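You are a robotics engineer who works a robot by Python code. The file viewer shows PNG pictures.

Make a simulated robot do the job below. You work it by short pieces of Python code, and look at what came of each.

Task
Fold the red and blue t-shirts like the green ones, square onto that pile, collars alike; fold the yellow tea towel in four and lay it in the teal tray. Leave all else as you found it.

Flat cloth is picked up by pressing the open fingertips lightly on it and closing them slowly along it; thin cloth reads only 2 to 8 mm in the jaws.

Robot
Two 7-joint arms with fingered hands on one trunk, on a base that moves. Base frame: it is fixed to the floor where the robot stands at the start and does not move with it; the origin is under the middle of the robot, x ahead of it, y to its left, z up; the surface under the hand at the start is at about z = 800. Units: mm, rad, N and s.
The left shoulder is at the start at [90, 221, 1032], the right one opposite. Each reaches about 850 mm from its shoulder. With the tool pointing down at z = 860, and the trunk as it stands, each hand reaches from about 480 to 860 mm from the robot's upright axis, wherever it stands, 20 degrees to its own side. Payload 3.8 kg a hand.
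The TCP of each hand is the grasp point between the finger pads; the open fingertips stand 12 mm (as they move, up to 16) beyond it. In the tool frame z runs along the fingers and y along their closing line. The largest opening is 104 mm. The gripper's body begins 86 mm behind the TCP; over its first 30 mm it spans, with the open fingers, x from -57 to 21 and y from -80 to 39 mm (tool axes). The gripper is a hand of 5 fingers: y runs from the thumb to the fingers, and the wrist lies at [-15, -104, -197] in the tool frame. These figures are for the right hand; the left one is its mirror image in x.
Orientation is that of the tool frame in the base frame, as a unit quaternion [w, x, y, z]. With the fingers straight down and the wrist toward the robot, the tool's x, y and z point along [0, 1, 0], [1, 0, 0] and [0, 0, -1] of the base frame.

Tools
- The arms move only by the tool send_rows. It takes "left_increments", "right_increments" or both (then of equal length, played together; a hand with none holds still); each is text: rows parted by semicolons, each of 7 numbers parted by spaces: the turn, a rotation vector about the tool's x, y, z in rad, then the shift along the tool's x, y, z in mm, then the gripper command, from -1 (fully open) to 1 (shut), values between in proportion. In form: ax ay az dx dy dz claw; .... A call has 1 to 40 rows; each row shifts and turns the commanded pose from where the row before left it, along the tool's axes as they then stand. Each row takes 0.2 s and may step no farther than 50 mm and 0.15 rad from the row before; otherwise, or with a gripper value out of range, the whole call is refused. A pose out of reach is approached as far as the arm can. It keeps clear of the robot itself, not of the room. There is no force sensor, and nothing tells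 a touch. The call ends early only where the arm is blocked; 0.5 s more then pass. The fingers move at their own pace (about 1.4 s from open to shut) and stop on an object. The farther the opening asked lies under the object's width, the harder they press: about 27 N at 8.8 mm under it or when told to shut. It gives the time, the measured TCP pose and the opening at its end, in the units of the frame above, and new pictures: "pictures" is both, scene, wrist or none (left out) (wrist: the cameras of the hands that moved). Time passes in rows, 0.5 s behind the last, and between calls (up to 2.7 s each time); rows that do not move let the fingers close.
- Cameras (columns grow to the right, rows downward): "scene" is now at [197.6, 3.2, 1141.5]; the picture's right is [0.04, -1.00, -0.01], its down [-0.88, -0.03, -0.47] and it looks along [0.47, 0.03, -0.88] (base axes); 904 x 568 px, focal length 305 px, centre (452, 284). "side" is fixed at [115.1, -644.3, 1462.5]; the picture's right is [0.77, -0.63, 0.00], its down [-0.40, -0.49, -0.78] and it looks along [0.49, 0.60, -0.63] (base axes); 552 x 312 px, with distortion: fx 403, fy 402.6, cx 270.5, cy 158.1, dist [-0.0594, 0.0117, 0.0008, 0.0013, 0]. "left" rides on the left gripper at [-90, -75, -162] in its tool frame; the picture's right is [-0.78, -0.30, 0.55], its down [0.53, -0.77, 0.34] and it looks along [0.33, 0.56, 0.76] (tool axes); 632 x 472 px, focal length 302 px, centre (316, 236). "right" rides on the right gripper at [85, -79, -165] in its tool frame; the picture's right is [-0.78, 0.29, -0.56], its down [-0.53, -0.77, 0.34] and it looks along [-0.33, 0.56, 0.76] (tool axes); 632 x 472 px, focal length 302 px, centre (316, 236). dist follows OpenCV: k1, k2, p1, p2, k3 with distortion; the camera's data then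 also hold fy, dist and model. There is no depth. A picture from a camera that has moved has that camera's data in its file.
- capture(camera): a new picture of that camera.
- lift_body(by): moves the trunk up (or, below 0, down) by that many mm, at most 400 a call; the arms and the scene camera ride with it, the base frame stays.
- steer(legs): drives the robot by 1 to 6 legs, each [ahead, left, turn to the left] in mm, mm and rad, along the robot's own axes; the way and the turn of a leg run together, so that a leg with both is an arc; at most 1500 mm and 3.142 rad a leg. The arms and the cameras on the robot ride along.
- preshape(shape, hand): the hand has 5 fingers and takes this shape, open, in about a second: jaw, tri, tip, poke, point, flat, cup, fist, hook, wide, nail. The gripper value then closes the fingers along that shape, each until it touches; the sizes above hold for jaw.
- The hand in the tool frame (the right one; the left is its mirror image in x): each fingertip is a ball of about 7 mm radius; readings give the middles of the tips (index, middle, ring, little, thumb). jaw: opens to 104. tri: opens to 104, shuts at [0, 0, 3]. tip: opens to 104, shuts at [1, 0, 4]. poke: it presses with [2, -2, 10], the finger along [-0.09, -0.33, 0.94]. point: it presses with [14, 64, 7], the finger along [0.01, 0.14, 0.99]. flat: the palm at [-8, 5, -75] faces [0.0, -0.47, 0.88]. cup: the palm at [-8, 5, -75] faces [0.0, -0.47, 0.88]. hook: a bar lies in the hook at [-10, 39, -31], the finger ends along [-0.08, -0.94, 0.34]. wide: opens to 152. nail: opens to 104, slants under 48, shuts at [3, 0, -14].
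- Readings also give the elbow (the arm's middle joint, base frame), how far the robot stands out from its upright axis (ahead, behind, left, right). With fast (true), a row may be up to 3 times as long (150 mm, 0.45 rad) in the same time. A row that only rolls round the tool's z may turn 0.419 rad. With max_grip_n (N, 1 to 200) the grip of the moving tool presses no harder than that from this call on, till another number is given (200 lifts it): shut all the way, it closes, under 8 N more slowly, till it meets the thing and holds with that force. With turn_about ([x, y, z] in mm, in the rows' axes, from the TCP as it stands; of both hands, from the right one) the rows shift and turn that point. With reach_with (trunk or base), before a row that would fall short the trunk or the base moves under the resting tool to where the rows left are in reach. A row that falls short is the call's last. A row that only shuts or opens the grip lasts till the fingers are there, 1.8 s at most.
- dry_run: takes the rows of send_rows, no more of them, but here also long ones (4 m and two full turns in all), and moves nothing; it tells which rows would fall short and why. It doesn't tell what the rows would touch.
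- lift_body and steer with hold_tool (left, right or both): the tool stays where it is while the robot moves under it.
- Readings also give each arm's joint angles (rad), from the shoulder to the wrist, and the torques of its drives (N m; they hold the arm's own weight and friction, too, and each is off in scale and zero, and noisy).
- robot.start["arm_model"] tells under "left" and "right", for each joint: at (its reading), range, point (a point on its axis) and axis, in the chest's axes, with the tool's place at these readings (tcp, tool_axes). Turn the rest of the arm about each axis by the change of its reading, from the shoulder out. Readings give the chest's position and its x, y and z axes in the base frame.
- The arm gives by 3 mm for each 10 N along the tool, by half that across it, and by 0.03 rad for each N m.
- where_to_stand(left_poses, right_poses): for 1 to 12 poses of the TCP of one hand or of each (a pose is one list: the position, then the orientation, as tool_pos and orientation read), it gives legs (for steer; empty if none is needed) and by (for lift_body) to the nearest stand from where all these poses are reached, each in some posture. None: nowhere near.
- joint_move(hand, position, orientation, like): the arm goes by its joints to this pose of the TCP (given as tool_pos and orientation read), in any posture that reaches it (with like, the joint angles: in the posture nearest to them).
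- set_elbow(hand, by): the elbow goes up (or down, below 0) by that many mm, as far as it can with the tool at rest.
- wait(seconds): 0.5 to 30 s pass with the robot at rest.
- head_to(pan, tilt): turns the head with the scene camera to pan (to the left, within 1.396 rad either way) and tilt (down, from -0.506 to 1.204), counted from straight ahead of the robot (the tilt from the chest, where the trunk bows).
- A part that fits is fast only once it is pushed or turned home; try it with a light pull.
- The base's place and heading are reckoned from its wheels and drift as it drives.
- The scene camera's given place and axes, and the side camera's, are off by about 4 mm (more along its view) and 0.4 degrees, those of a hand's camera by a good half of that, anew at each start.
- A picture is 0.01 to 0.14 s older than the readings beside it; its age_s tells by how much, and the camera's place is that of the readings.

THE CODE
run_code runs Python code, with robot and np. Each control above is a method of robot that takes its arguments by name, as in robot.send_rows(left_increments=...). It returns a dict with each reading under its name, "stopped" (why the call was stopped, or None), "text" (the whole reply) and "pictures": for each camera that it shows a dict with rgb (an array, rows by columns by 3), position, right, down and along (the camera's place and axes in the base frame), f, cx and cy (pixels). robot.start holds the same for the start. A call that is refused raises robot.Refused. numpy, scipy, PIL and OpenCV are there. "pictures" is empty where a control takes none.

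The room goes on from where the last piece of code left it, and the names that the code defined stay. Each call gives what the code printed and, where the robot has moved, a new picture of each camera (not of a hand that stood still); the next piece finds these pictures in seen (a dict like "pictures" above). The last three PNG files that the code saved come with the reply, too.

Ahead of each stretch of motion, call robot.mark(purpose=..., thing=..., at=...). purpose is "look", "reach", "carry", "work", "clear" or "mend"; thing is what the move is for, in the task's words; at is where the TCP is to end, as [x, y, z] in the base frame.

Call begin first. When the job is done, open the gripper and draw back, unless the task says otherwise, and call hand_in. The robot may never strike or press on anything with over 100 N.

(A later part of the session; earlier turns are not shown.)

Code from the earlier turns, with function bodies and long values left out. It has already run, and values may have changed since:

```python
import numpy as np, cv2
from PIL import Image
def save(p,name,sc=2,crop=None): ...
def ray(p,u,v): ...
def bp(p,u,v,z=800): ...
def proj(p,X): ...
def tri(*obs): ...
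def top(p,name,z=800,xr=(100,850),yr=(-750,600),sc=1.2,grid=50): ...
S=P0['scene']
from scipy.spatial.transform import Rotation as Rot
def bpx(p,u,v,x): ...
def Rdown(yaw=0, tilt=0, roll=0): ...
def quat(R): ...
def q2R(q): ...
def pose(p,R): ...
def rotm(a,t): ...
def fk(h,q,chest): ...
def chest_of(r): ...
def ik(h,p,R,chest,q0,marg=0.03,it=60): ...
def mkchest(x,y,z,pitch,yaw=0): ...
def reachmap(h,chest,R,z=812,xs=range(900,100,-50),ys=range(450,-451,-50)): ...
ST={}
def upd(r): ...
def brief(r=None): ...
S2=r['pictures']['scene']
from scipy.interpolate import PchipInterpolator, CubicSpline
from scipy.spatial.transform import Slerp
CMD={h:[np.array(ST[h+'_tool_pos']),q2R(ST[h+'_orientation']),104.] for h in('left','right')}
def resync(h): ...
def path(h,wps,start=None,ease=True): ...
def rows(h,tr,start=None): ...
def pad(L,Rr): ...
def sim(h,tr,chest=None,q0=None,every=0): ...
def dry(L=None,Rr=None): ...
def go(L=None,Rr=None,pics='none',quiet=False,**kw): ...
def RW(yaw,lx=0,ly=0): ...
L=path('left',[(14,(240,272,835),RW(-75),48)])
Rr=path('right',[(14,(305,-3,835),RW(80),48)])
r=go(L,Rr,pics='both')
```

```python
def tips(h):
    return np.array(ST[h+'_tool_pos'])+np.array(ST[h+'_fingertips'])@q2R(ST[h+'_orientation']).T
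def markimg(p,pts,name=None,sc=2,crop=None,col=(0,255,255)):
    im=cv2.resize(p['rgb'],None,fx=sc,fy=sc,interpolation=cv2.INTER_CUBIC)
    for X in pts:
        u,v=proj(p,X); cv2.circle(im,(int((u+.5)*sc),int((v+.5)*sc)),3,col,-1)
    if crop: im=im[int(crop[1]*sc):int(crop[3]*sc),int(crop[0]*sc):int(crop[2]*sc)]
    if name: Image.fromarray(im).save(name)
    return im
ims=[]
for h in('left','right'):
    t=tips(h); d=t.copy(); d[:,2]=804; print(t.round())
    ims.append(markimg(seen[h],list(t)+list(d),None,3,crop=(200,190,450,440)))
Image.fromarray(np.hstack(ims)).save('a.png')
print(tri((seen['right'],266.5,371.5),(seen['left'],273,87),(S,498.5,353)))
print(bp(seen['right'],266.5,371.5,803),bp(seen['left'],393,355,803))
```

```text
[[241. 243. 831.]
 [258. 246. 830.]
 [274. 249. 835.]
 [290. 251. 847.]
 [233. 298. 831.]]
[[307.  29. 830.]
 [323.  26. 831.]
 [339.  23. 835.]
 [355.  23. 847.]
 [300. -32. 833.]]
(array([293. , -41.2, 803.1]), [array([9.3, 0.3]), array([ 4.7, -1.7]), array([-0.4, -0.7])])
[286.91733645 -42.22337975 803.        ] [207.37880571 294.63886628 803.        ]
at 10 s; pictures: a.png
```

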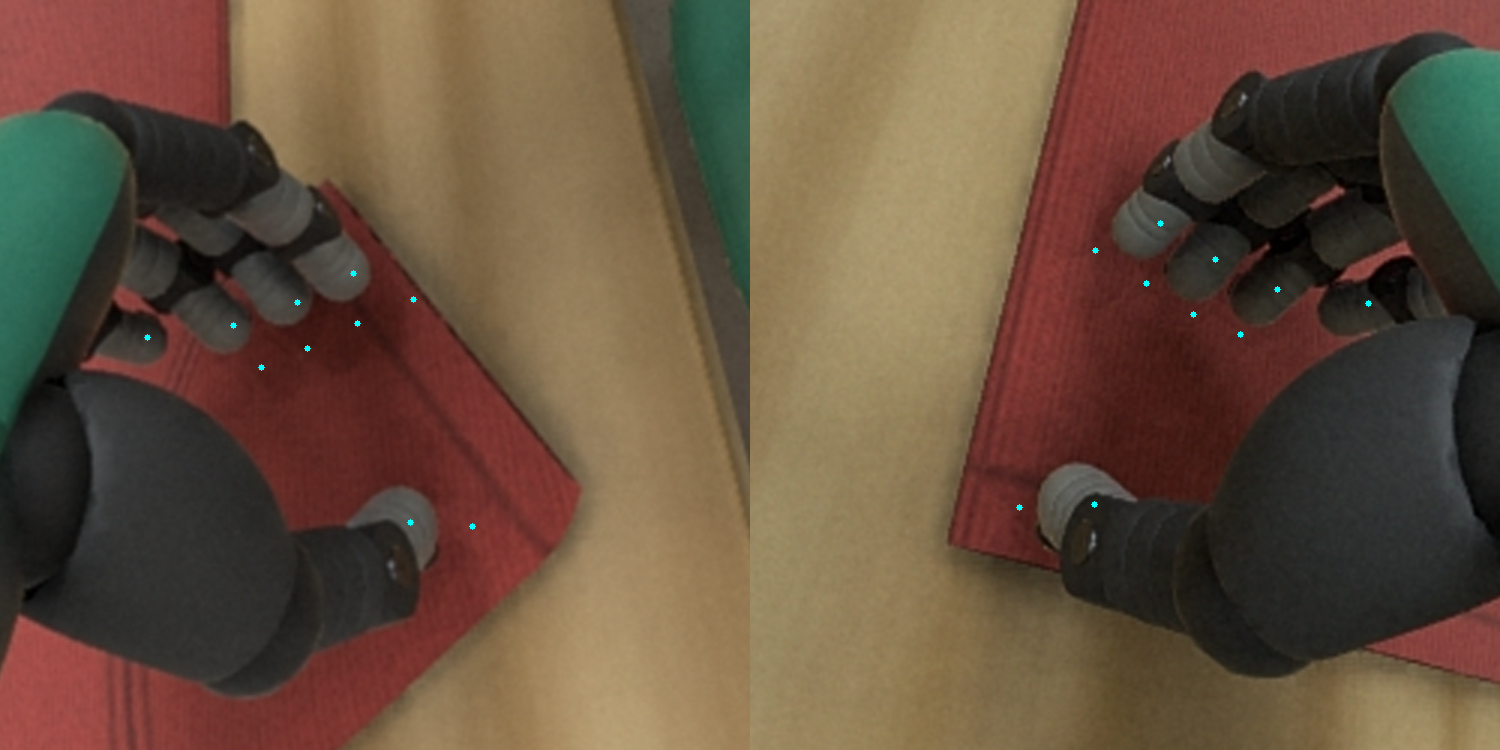

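```python
robot.mark(purpose='reach',thing='red t-shirt, near sleeve and hem corner',at=[241,273,812])
L=path('left',[(4,(241,274,812),RW(-75),48)])
Rr=path('right',[(4,(303,-2,812),RW(84),48)])
r=go(L,Rr,pics='none'); print(ST['left_fingertips'],ST['right_fingertips'])
```

```text
left at [241.4, 272.9, 815.2] err [ 0.4 -1.1  3.2] rot [-0.008 -0.001 -0.001] open 48.1 tau [2.8, 10.05, 3.32, -0.05, -0.18, 0.31, -0.02]
right at [305.3, -0.5, 816.6] err [2.3 1.5 4.6] rot [ 0.005 -0.01   0.001] open 48.5 tau [4.13, 2.71, 2.08, 2.48, 0.02, -0.33, 0.14]
[[-6.0, 30.1, 4.1], [10.6, 31.0, 3.3], [27.4, 31.8, 0.2], [43.6, 32.5, -11.4], [0.2, -32.3, 2.5]] [[5.3, 31.3, 4.5], [-10.8, 30.3, 2.9], [-27.1, 31.3, 0.2], [-43.2, 33.8, -12.3], [-0.1, -32.4, 3.1]]
at 12 s; pictures: scene, right, left, side
```

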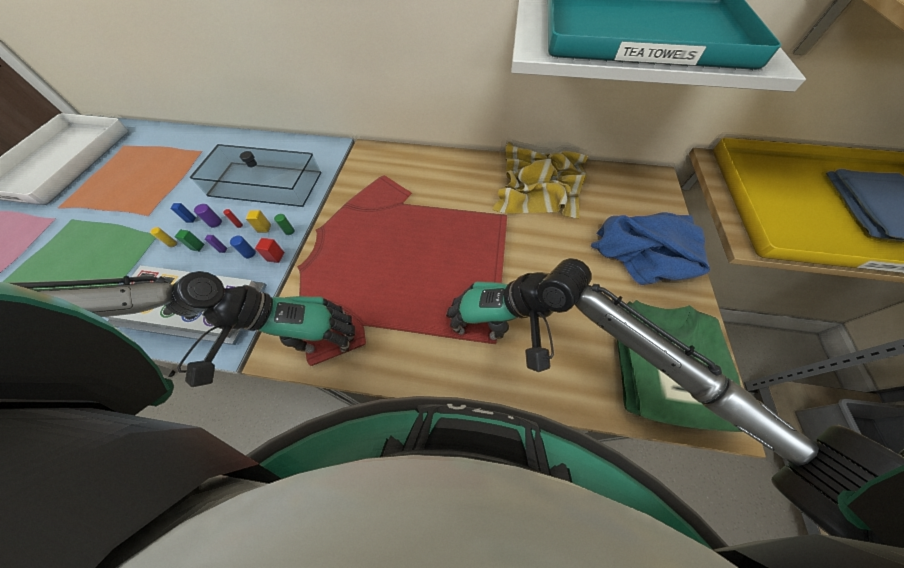

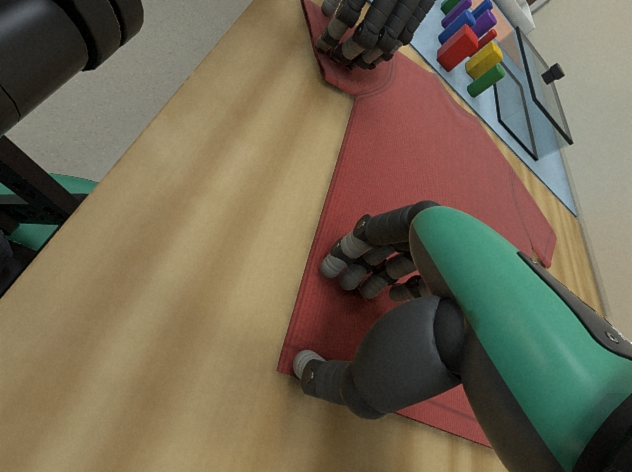

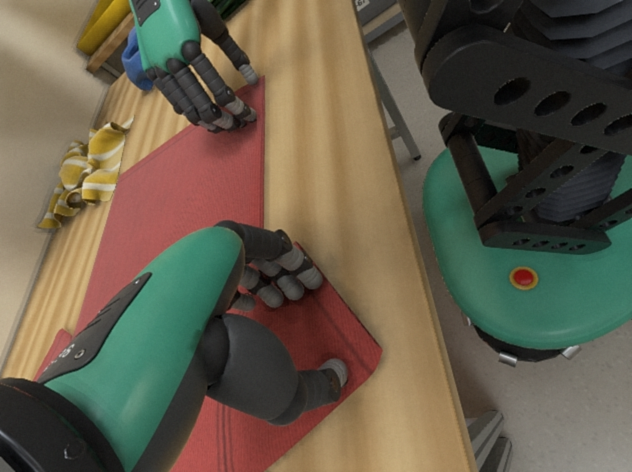

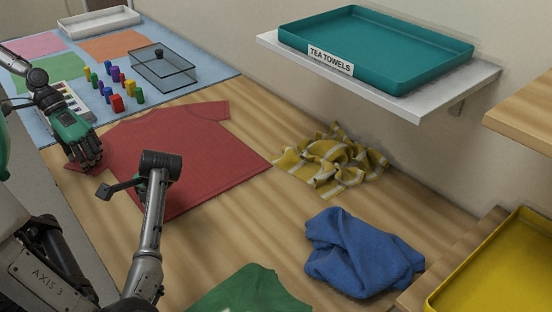

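```python
robot.mark(purpose='work',thing='red t-shirt, pinch the near side',at=[241,273,813])
L=path('left',[(8,(241,274,812.5),None,0),(2,None,None,0)])
Rr=path('right',[(8,(304,8,813.5),None,0),(2,None,None,0)])
r=go(L,Rr,pics='wrist'); print(ST['left_fingertips'],ST['right_fingertips'])
def wz(pics,name='a.png',crop=(200,170,450,440),sc=3):
    Image.fromarray(np.hstack([markimg(pics[h],[],None,sc,crop=crop) for h in('left','right') if h in pics])).save(name)
wz(r['pictures'])
```

```text
left at [241.8, 272.4, 816.1] err [ 0.8 -1.6  3.6] rot [-0.006 -0.001 -0.001] open 8.1 tau [2.22, 9.34, 2.41, -0.11, -0.24, -0.02, 0.01]
right at [305.7, 10.0, 817.2] err [1.7 2.  3.7] rot [ 0.006 -0.006  0.003] open 5.9 tau [5.66, 3.21, 3.39, 2.44, -0.56, 0.02, 0.07]
[[-6.0, 13.8, 4.0], [10.8, 10.9, 3.8], [26.6, 6.6, 1.2], [43.4, 8.4, -12.2], [-2.4, 0.3, -2.5]] [[3.4, 13.0, 3.9], [-10.8, 6.1, 2.0], [-26.5, 4.9, -0.1], [-43.1, 7.2, -11.8], [2.1, 2.6, -2.3]]
at 15 s; pictures: scene, right, left, side, a.png
```

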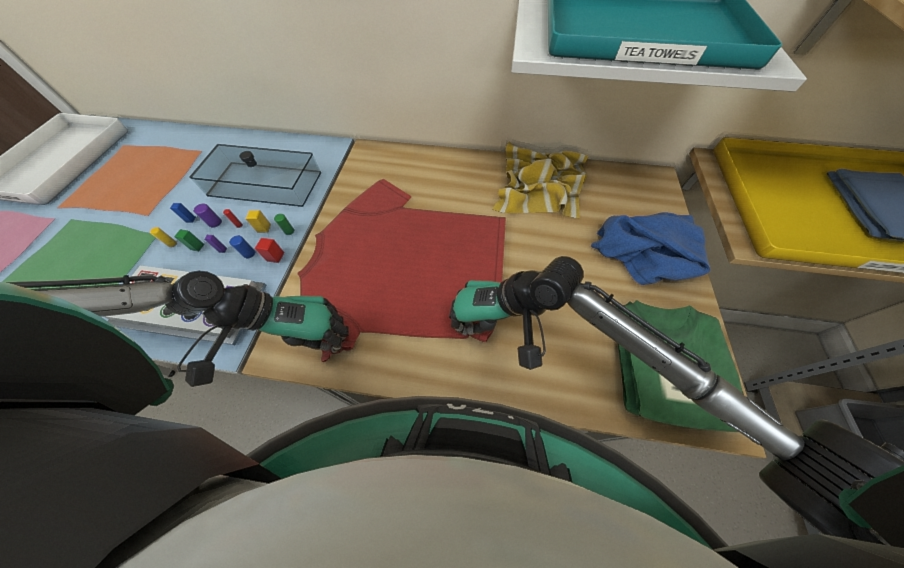

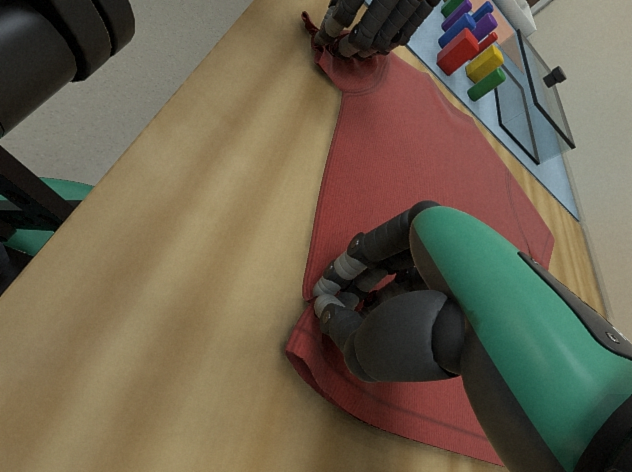

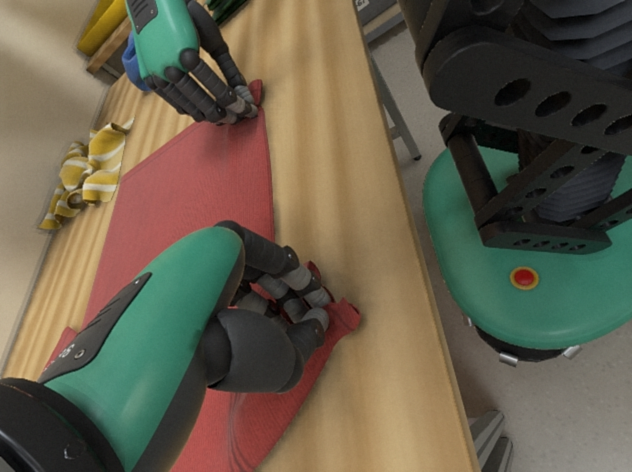

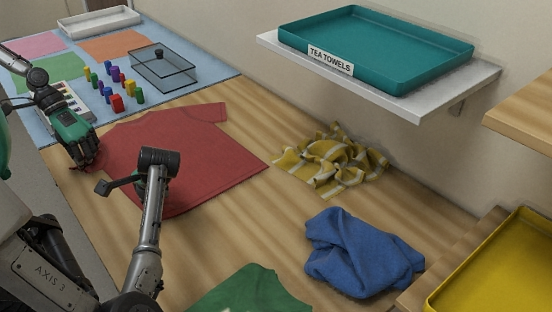

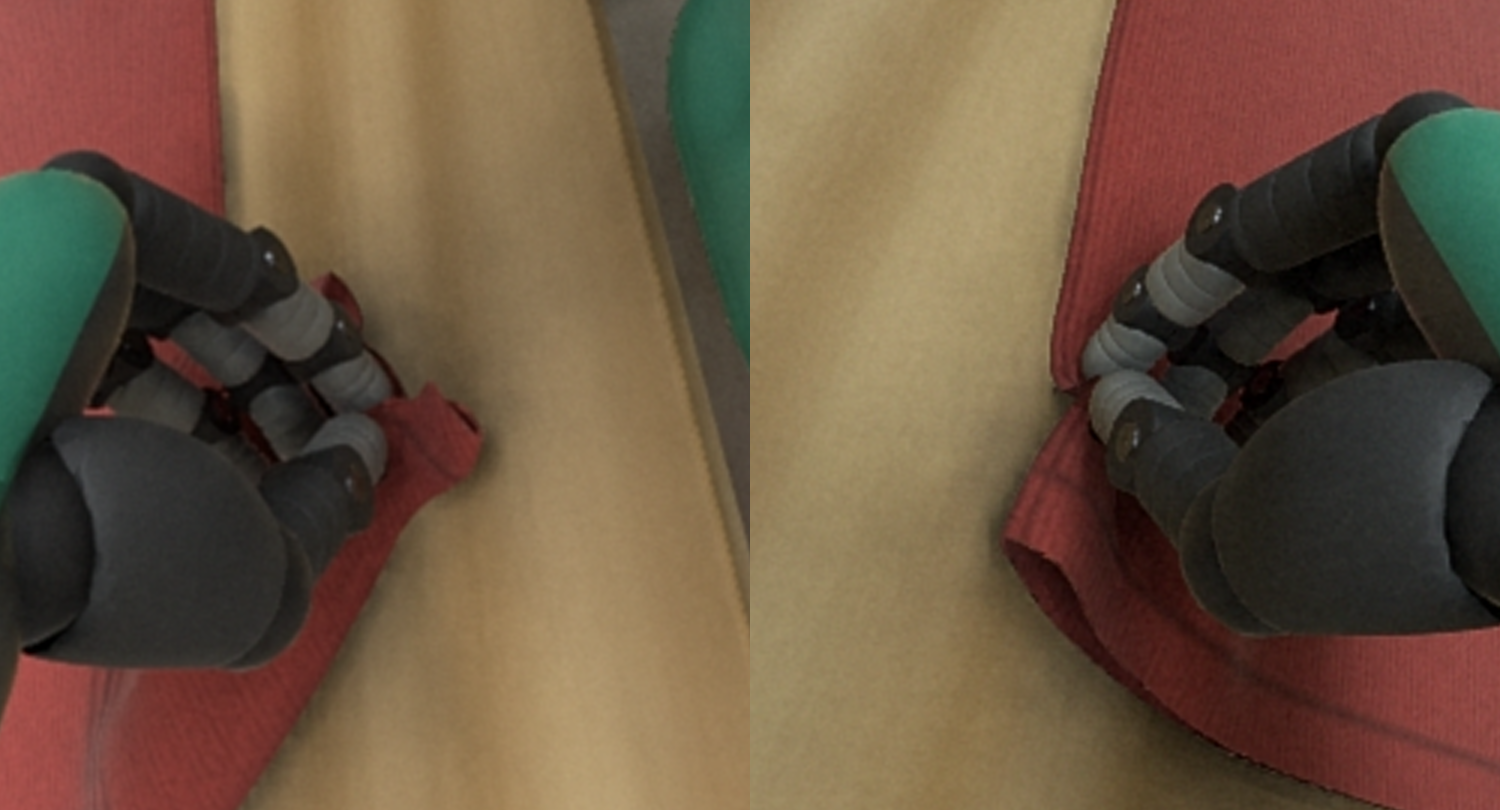

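```python
top(seen['scene'],'b.png',z=803,xr=(150,760),yr=(-120,480),sc=1.6)
robot.mark(purpose='work',thing='red t-shirt, fold the near side over',at=[495,272,830])
L=path('left',[(5,(272,272,880),RW(-76,-3),0)])
Rr=path('right',[(5,(320,8,850),RW(84,-6),0)])
r=go(L,Rr,pics='wrist'); print(ST['left_fingertips'],ST['right_fingertips'])
wz(r['pictures'])
```

```text
left at [271.7, 271.5, 880.3] err [-0.3 -0.5  0.3] rot [-0.004 -0.     0.001] open 3.0 tau [5.47, 9.99, 5.72, 0.05, 0.44, 0.35, -0.03]
right at [321.5, 9.6, 849.8] err [ 1.5  1.6 -0.2] rot [ 0.003 -0.007  0.   ] open 3.3 tau [8.39, 0.74, 4.53, 4.28, 0.3, 0.33, 0.14]
[[-6.9, 14.2, 4.9], [12.1, 7.8, 3.3], [27.4, 4.4, 0.3], [42.9, 6.4, -12.6], [-2.8, 0.5, -1.2]] [[0.8, 12.8, 4.9], [-10.2, 6.6, 3.8], [-27.0, 3.2, -0.1], [-43.3, 5.8, -11.8], [0.8, 1.8, -2.8]]
at 16 s; pictures: scene, right, left, side, b.png, a.png
```

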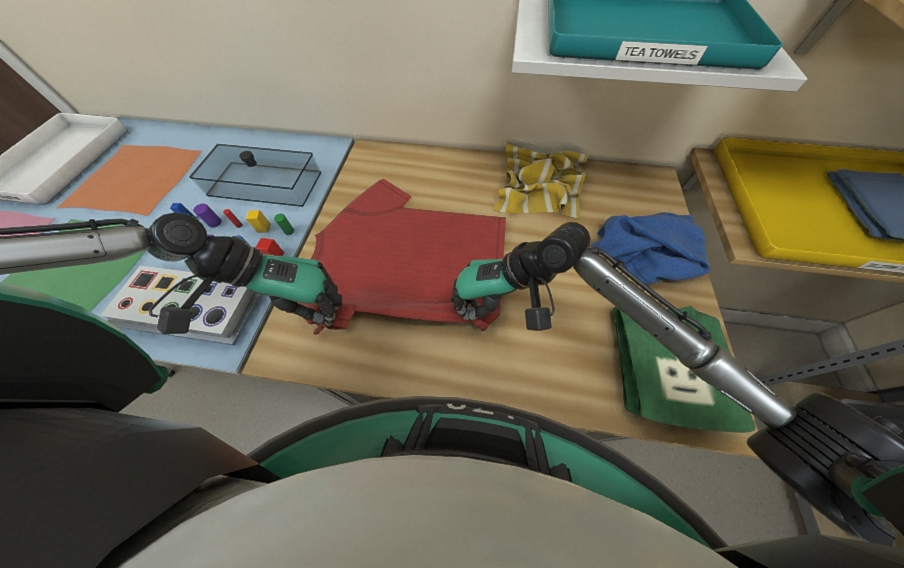

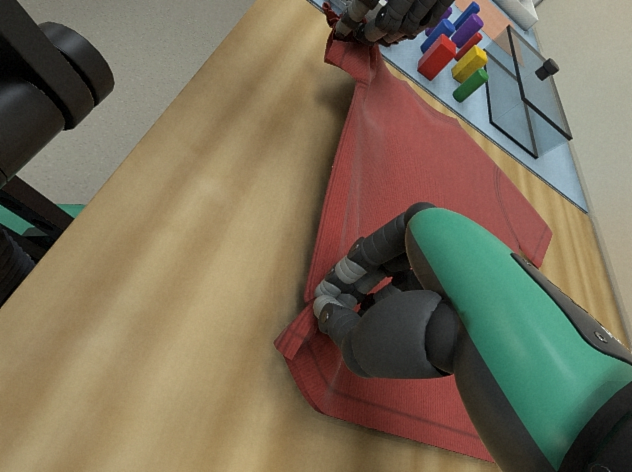

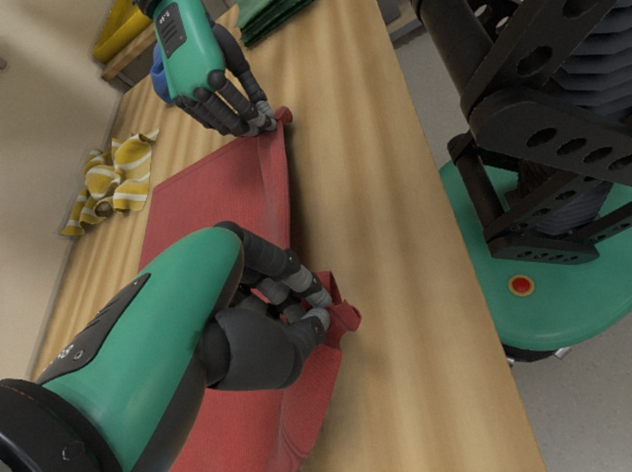

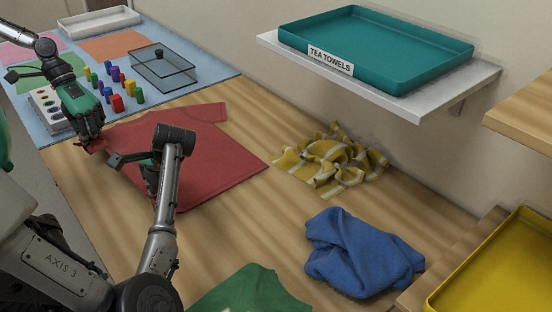

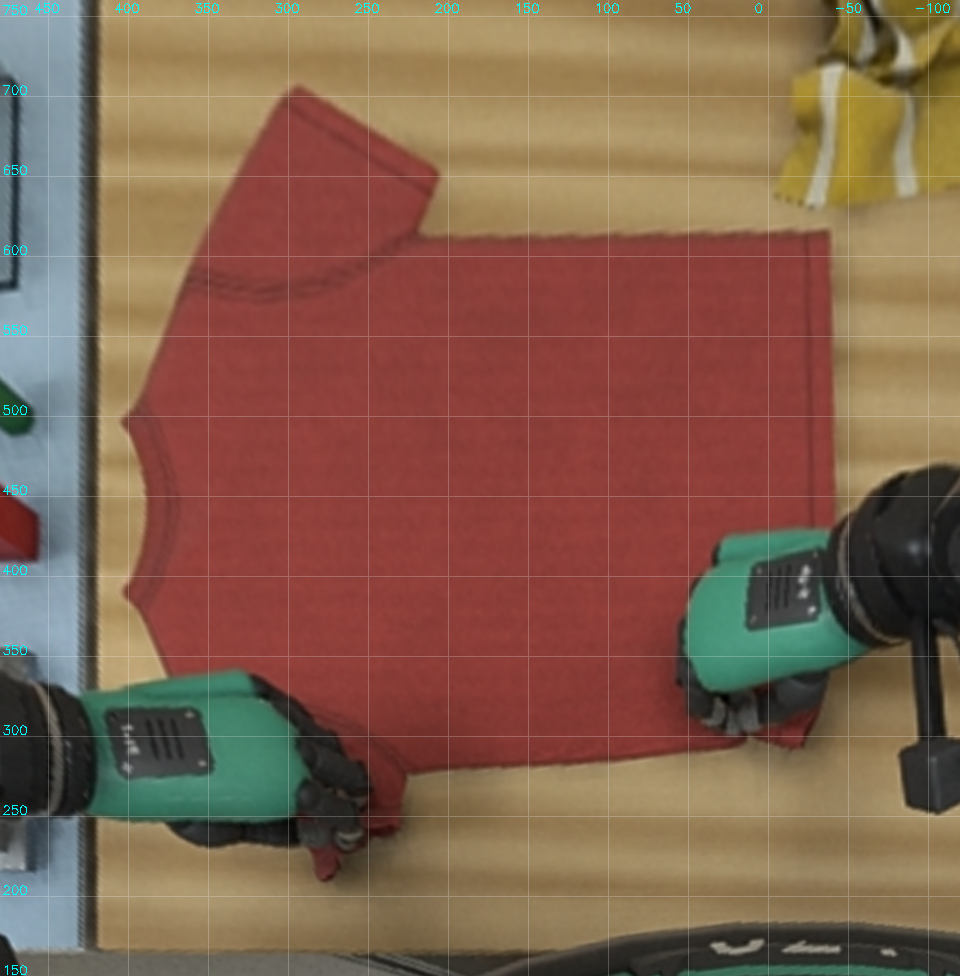

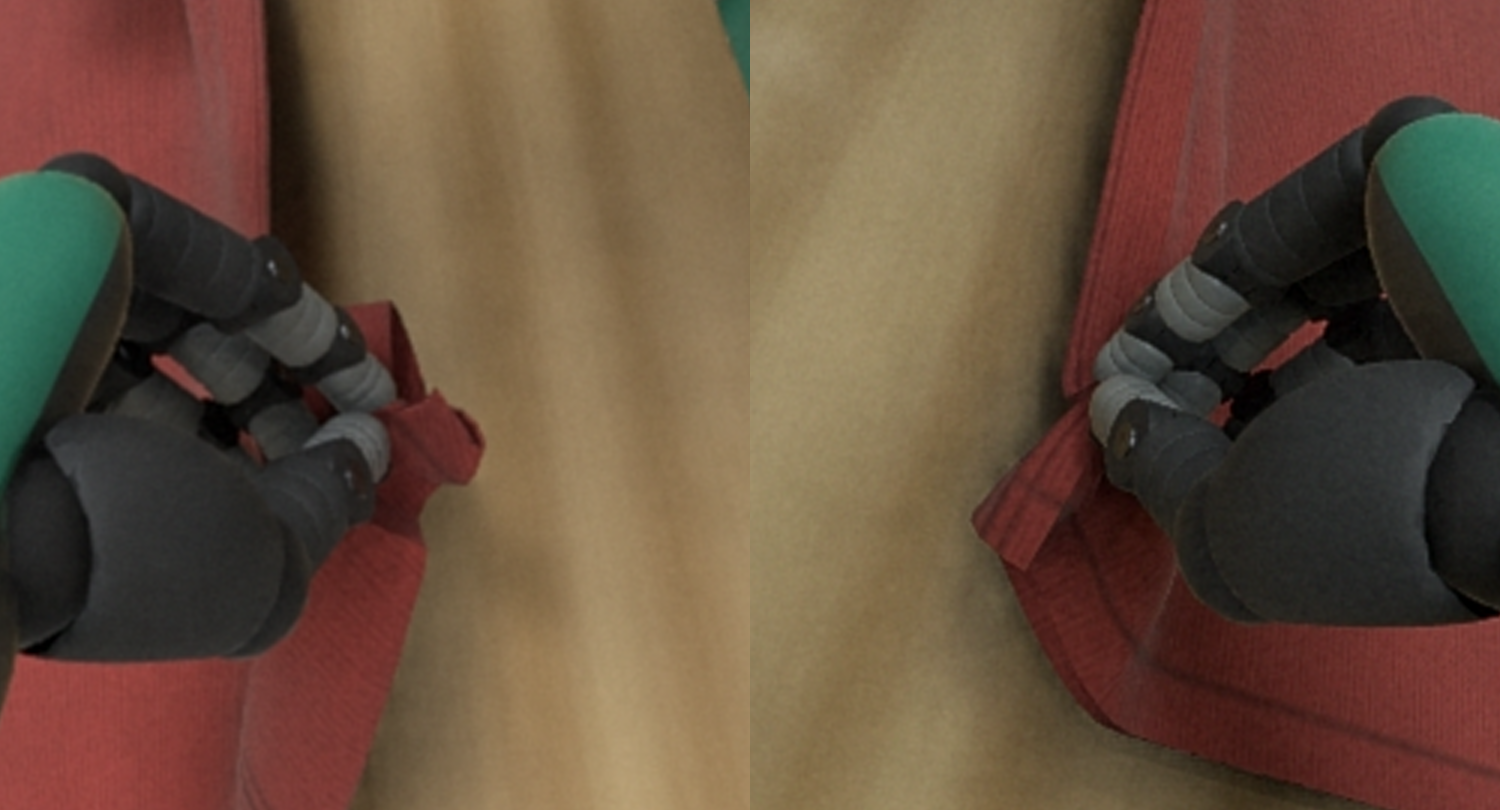

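```python
L=path('left',[(5,(350,272,922),RW(-80,-12),0),(4,(425,272,888),RW(-83,-20),0),(3,(462,272,845),RW(-85,-25),0)])
Rr=path('right',[(5,(352,4,868),RW(84,-18),0),(4,(380,2,858),RW(86,-28),0),(3,(398,2,842),RW(88,-35),0)])
sim('left',L);sim('right',Rr)
r=go(L,Rr,pics='both')
top(r['pictures']['scene'],'b.png',z=806,xr=(150,760),yr=(-120,480),sc=1.6)
save(r['pictures']['side'],'a.png',4,crop=(40,60,330,270))
```

```text
left sim bad [] min elbow z 1115 q end [ 0.98  0.63 -1.01  0.78  1.77 -1.63 -1.34]
right sim bad [] min elbow z 1021 q end [ 0.79  0.2  -0.84  1.02  1.48 -1.57 -0.82]
left at [462.4, 271.5, 845.5] err [ 0.4 -0.5  0.5] rot [-0.005 -0.003 -0.002] open 1.1 tau [14.94, 6.84, 5.23, 1.35, 0.45, -0.03, -0.06]
right at [399.7, 3.4, 842.5] err [1.7 1.4 0.5] rot [ 0.003 -0.005  0.001] open 3.3 tau [12.43, -0.29, 3.76, 4.03, 0.62, -0.37, 0.16]
Traceback (most recent call last):
  File "code15", line 7, in <module>
    save(r['pictures']['side'],'a.png',4,crop=(40,60,330,270))
         ~~~~~~~~~~~~~^^^^^^^^
KeyError: 'side'
at 20 s; pictures: scene, right, left, side, b.png
```

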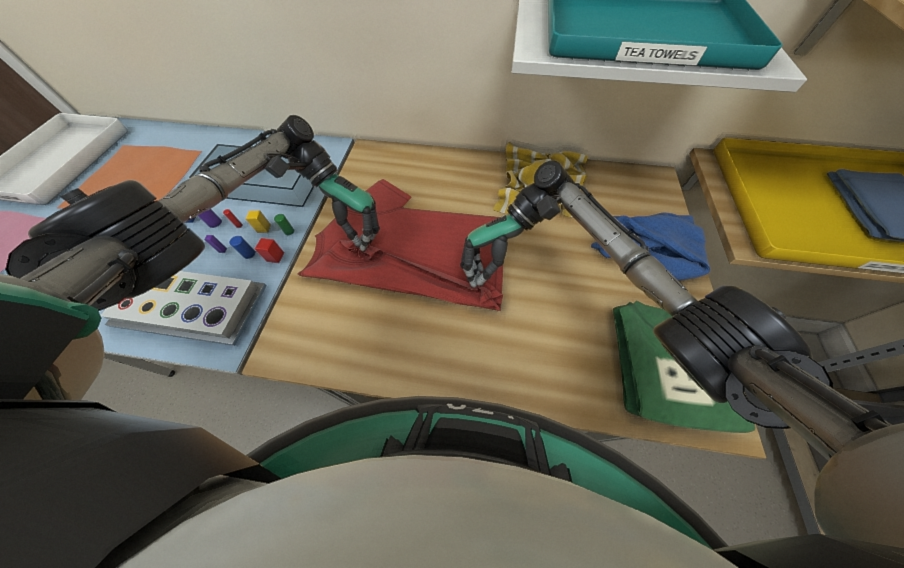

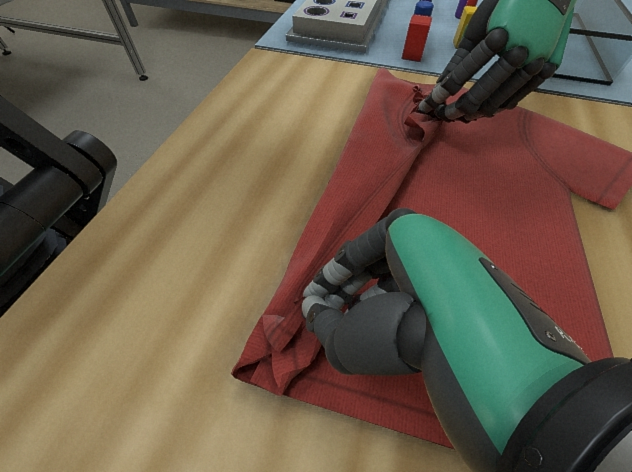

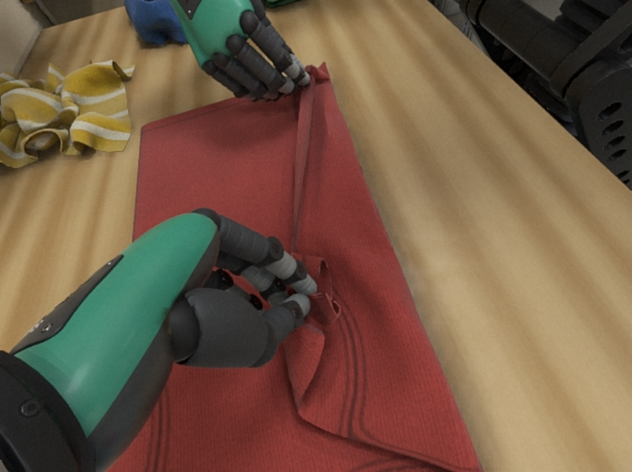

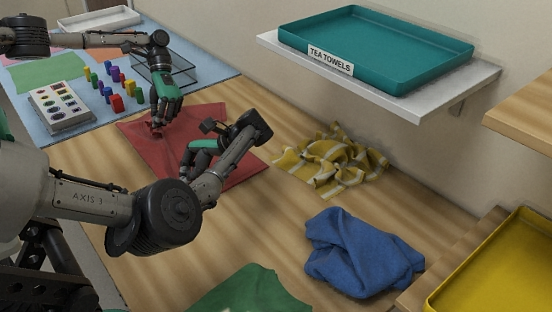

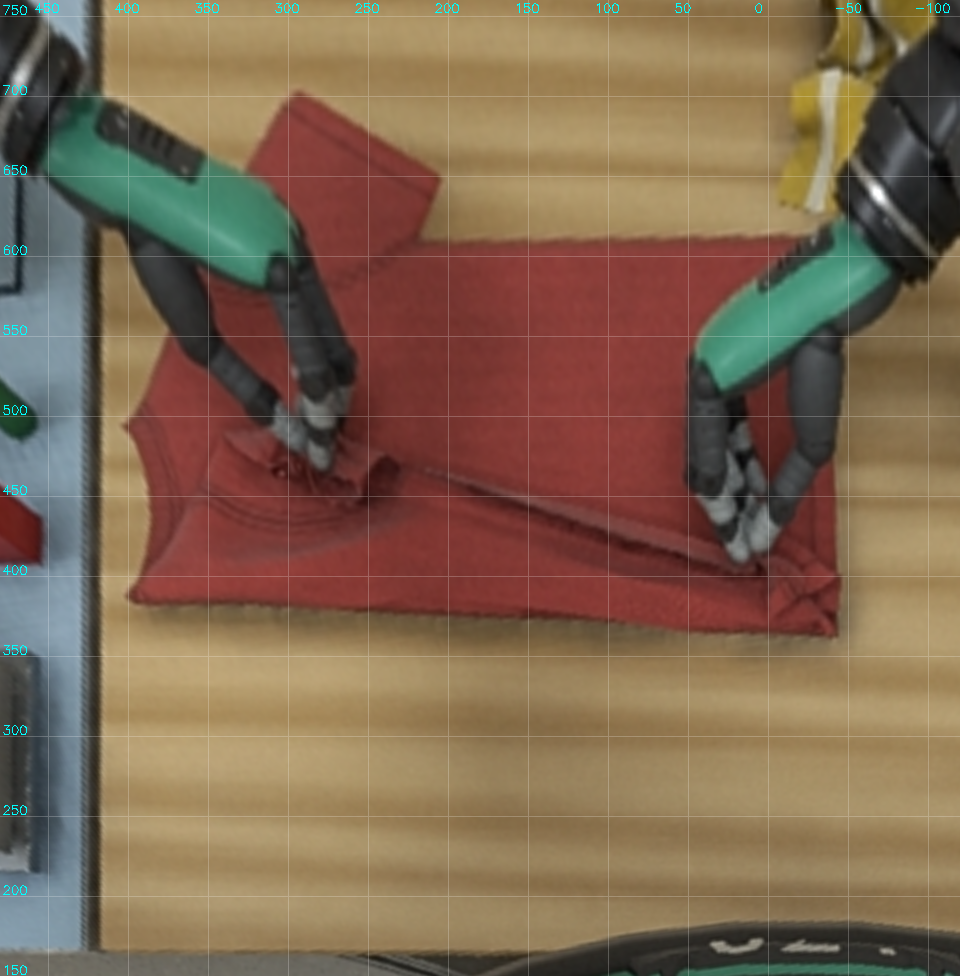

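```python
save(seen['left'],'a.png',4,crop=(200,40,420,440))
save(seen['right'],'b.png',4,crop=(210,60,500,410))
save(seen['side'],'c.png',7,crop=(100,80,270,200))
print(tips('left').round(),tips('right').round())
```

```text
[[452. 258. 845.]
 [471. 265. 839.]
 [488. 272. 833.]
 [506. 271. 839.]
 [460. 270. 848.]] [[397.  17. 839.]
 [406.  10. 833.]
 [422.   6. 827.]
 [442.   8. 827.]
 [401.   5. 845.]]
at 20 s; pictures: a.png, b.png, c.png
```

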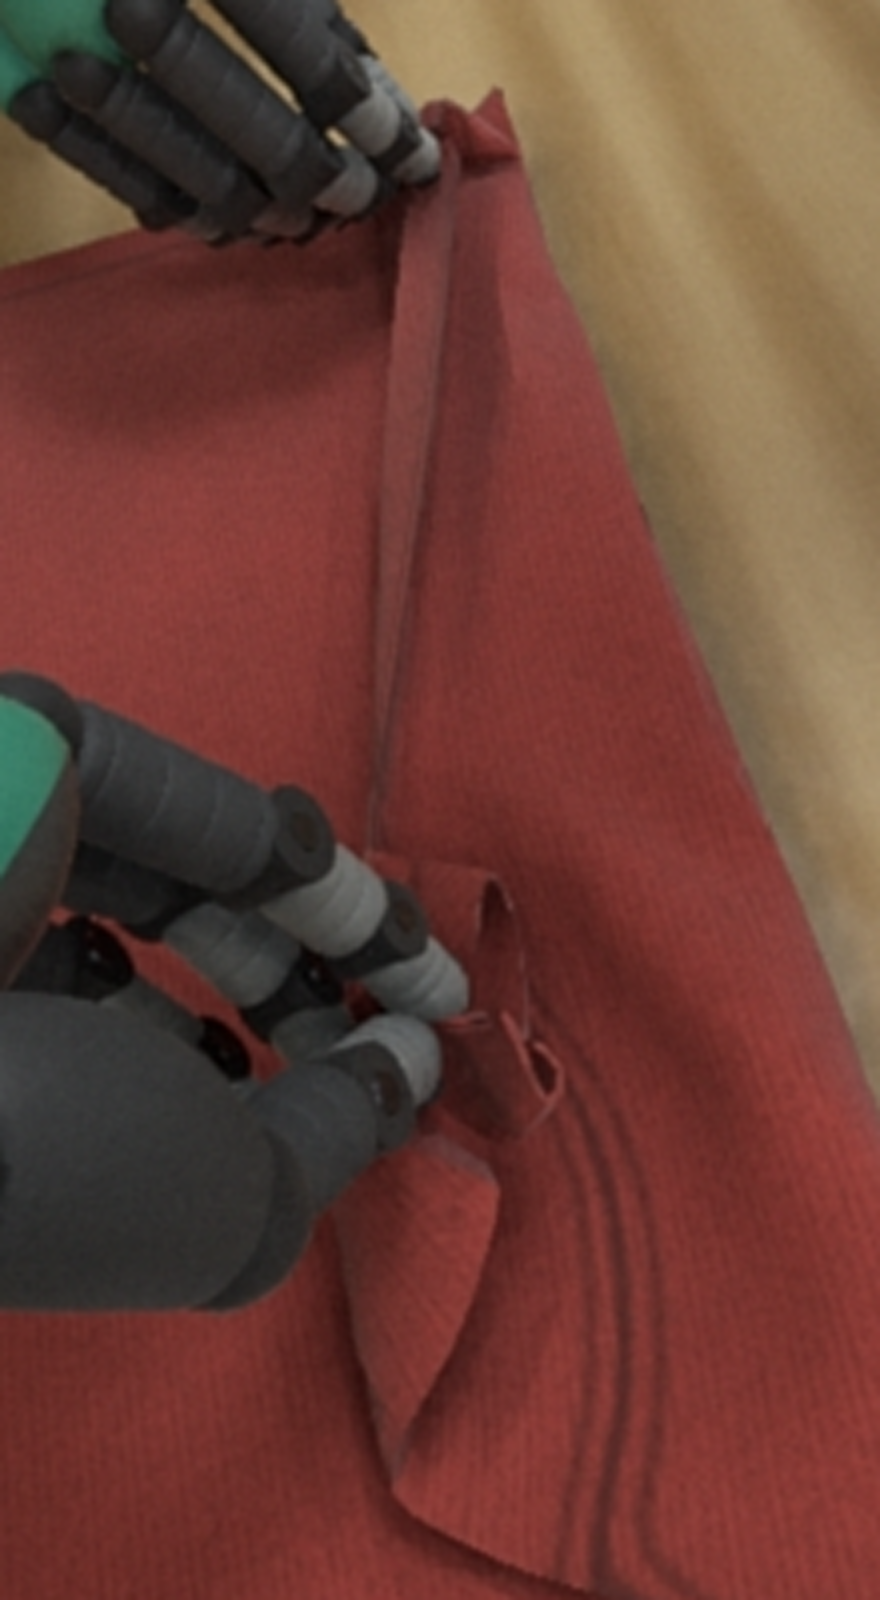

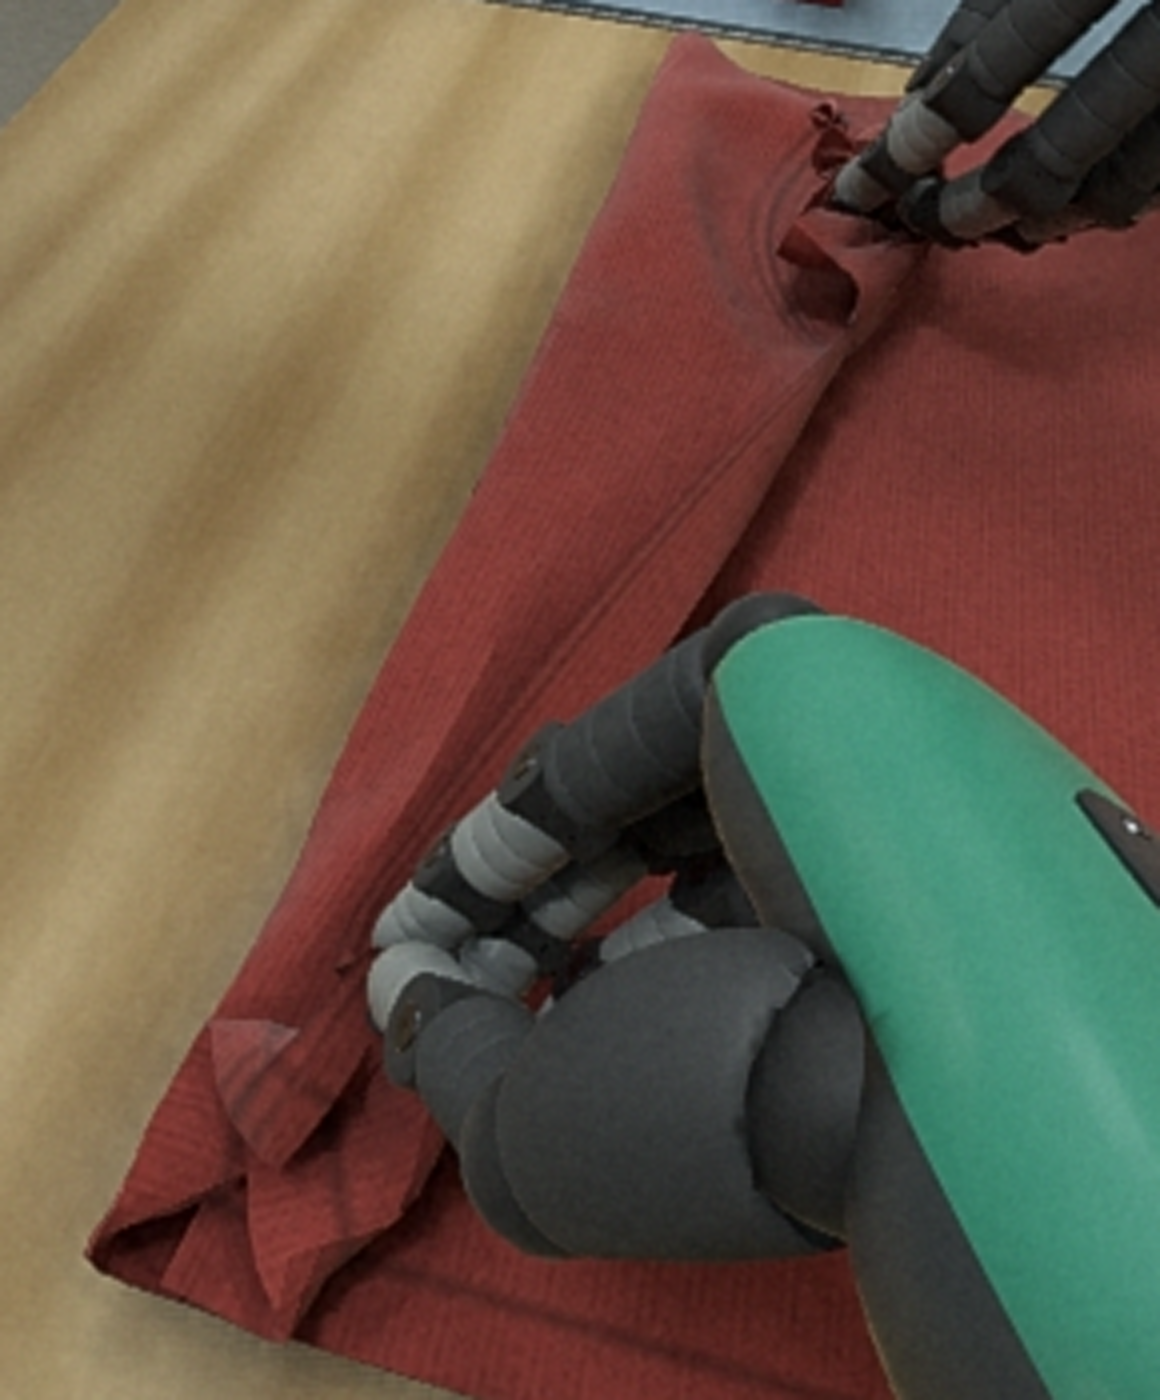

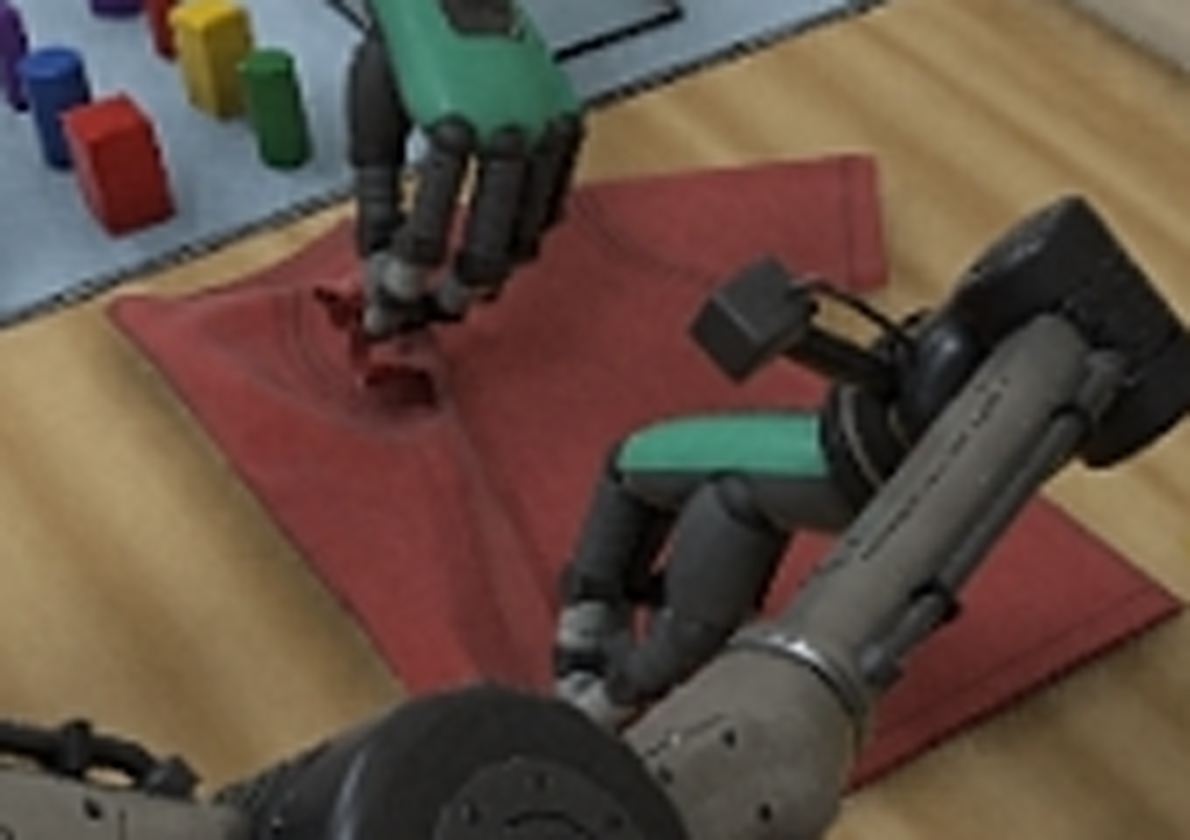

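```python
robot.mark(purpose='mend',thing='red t-shirt, set the near fold line',at=[425,275,836])
L=path('left',[(4,(385,274,880),RW(-82,-15),0),(5,(298,276,872),RW(-80,-3),0)])
Rr=path('right',[(4,(368,4,856),RW(86,-22),0),(5,(330,6,848),RW(85,-10),0)])
r=go(L,Rr,pics='scene')
a=top(r['pictures']['scene'],None,z=806,xr=(150,760),yr=(-120,480),sc=1.4)
L=path('left',[(5,(365,277,868),RW(-83,-20),0),(4,(415,277,840),RW(-86,-35),0)])
Rr=path('right',[(5,(366,2,850),RW(86,-28),0),(4,(394,0,838),RW(88,-42),0)])
sim('left',L);sim('right',Rr)
r=go(L,Rr,pics='scene')
b=top(r['pictures']['scene'],None,z=806,xr=(150,760),yr=(-120,480),sc=1.4)
Image.fromarray(np.hstack([a,b])).save('a.png')
print(tips('left').round(),tips('right').round())
```

```text
left at [297.6, 275.7, 872.3] err [-0.4 -0.3  0.3] rot [ 0.001 -0.    -0.   ] open 1.1 tau [5.81, 9.28, 6.42, 0.33, 0.58, 0.29, -0.07]
right at [331.3, 7.1, 847.8] err [ 1.3  1.1 -0.2] rot [ 0.001 -0.002 -0.003] open 0.0 tau [9.27, 0.3, 4.69, 4.29, 0.58, 0.25, 0.16]
left sim bad [] min elbow z 1107 q end [ 0.93  0.65 -1.03  0.81  1.82 -1.73 -1.27]
right sim bad [] min elbow z 1021 q end [ 0.83  0.13 -0.84  0.82  1.53 -1.64 -0.85]
left at [414.9, 276.4, 840.8] err [-0.1 -0.6  0.8] rot [-0.005 -0.003 -0.005] open 1.1 tau [13.84, 5.62, 4.89, 1.38, 0.67, -0.25, -0.08]
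right at [394.6, 1.0, 838.2] err [0.6 1.  0.2] rot [ 0.003  0.002 -0.   ] open 0.0 tau [14.13, -1.97, 3.84, 3.61, 0.97, -0.33, 0.11]
[[405. 263. 842.]
 [422. 270. 833.]
 [438. 277. 825.]
 [457. 275. 827.]
 [414. 275. 843.]] [[388.   8. 839.]
 [403.  -1. 831.]
 [415.   3. 820.]
 [434.   6. 819.]
 [399.  12. 841.]]
at 25 s; pictures: scene, right, left, side, a.png
```

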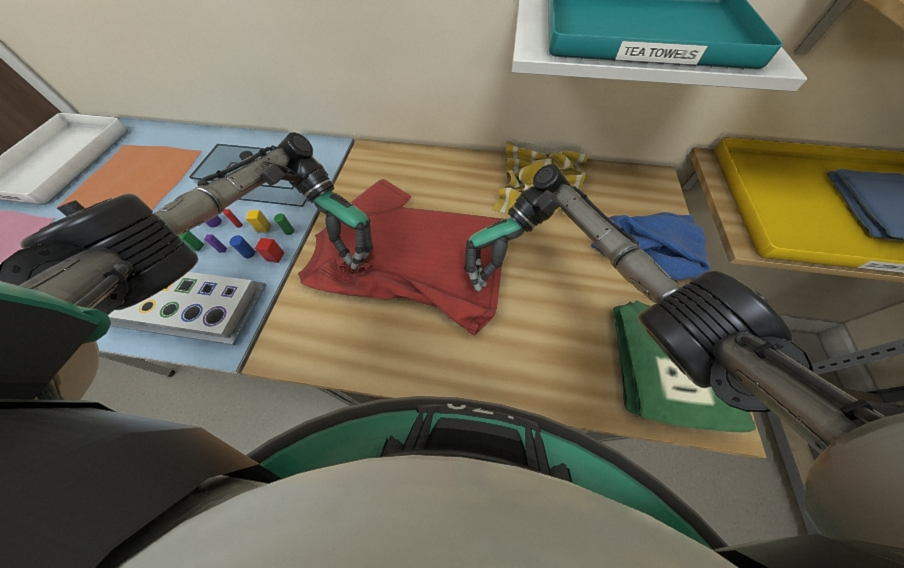

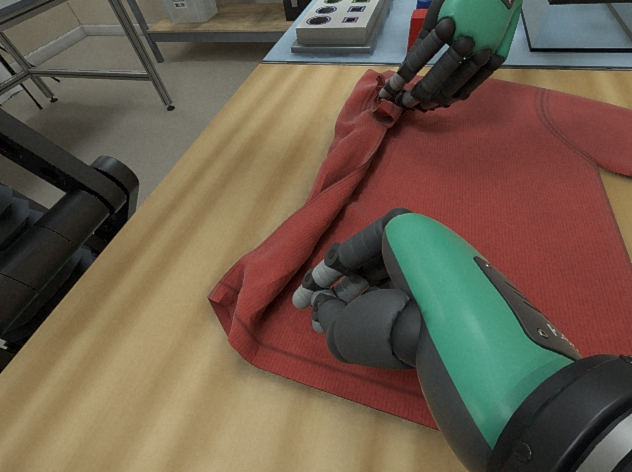

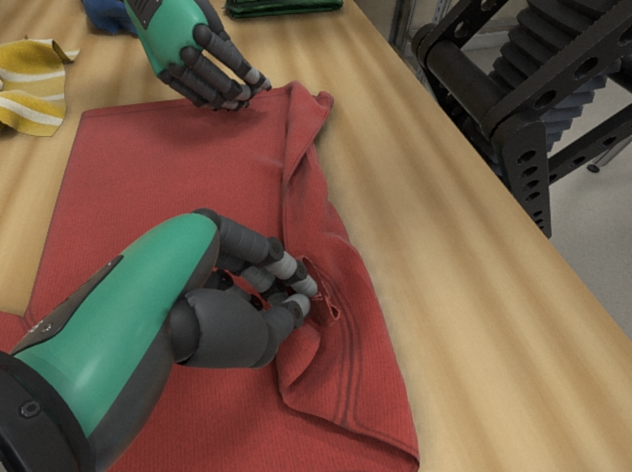

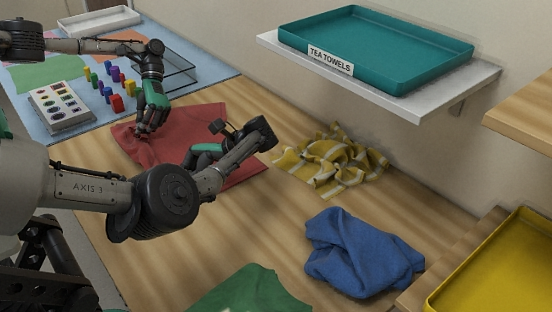

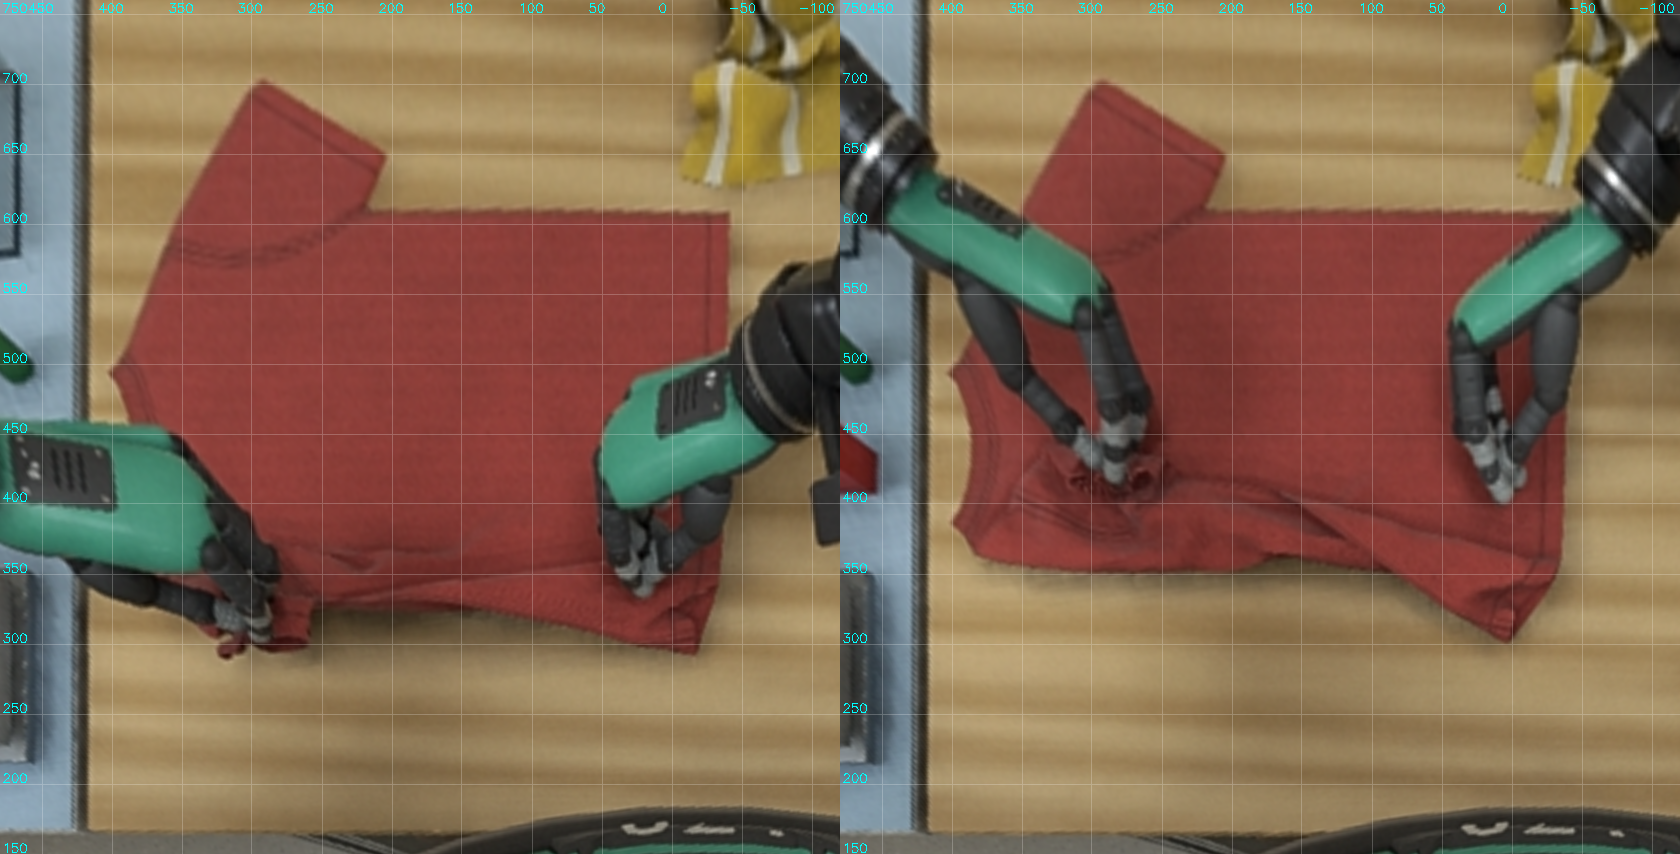

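```python
top(seen['right'],'a.png',z=807,xr=(260,480),yr=(-80,260),sc=3.5,grid=20)
save(seen['right'],'b.png',5,crop=(190,180,400,400))
print(tri((seen['right'],208.5,298),(seen['left'],332,94),(seen['scene'],475,334.5)))
print(tri((seen['right'],253,367),(seen['left'],296,82)))
```

```text
(array([ 3.049e+02, -4.000e-01,  8.111e+02]), [array([1.4, 0.8]), array([3.8, 0.8]), array([ 1.2, -1.8])])
(array([353.3, -38.3, 811.7]), [array([-7.2, -2.4]), array([-3.5,  1.8])])
at 25 s; pictures: a.png, b.png
```

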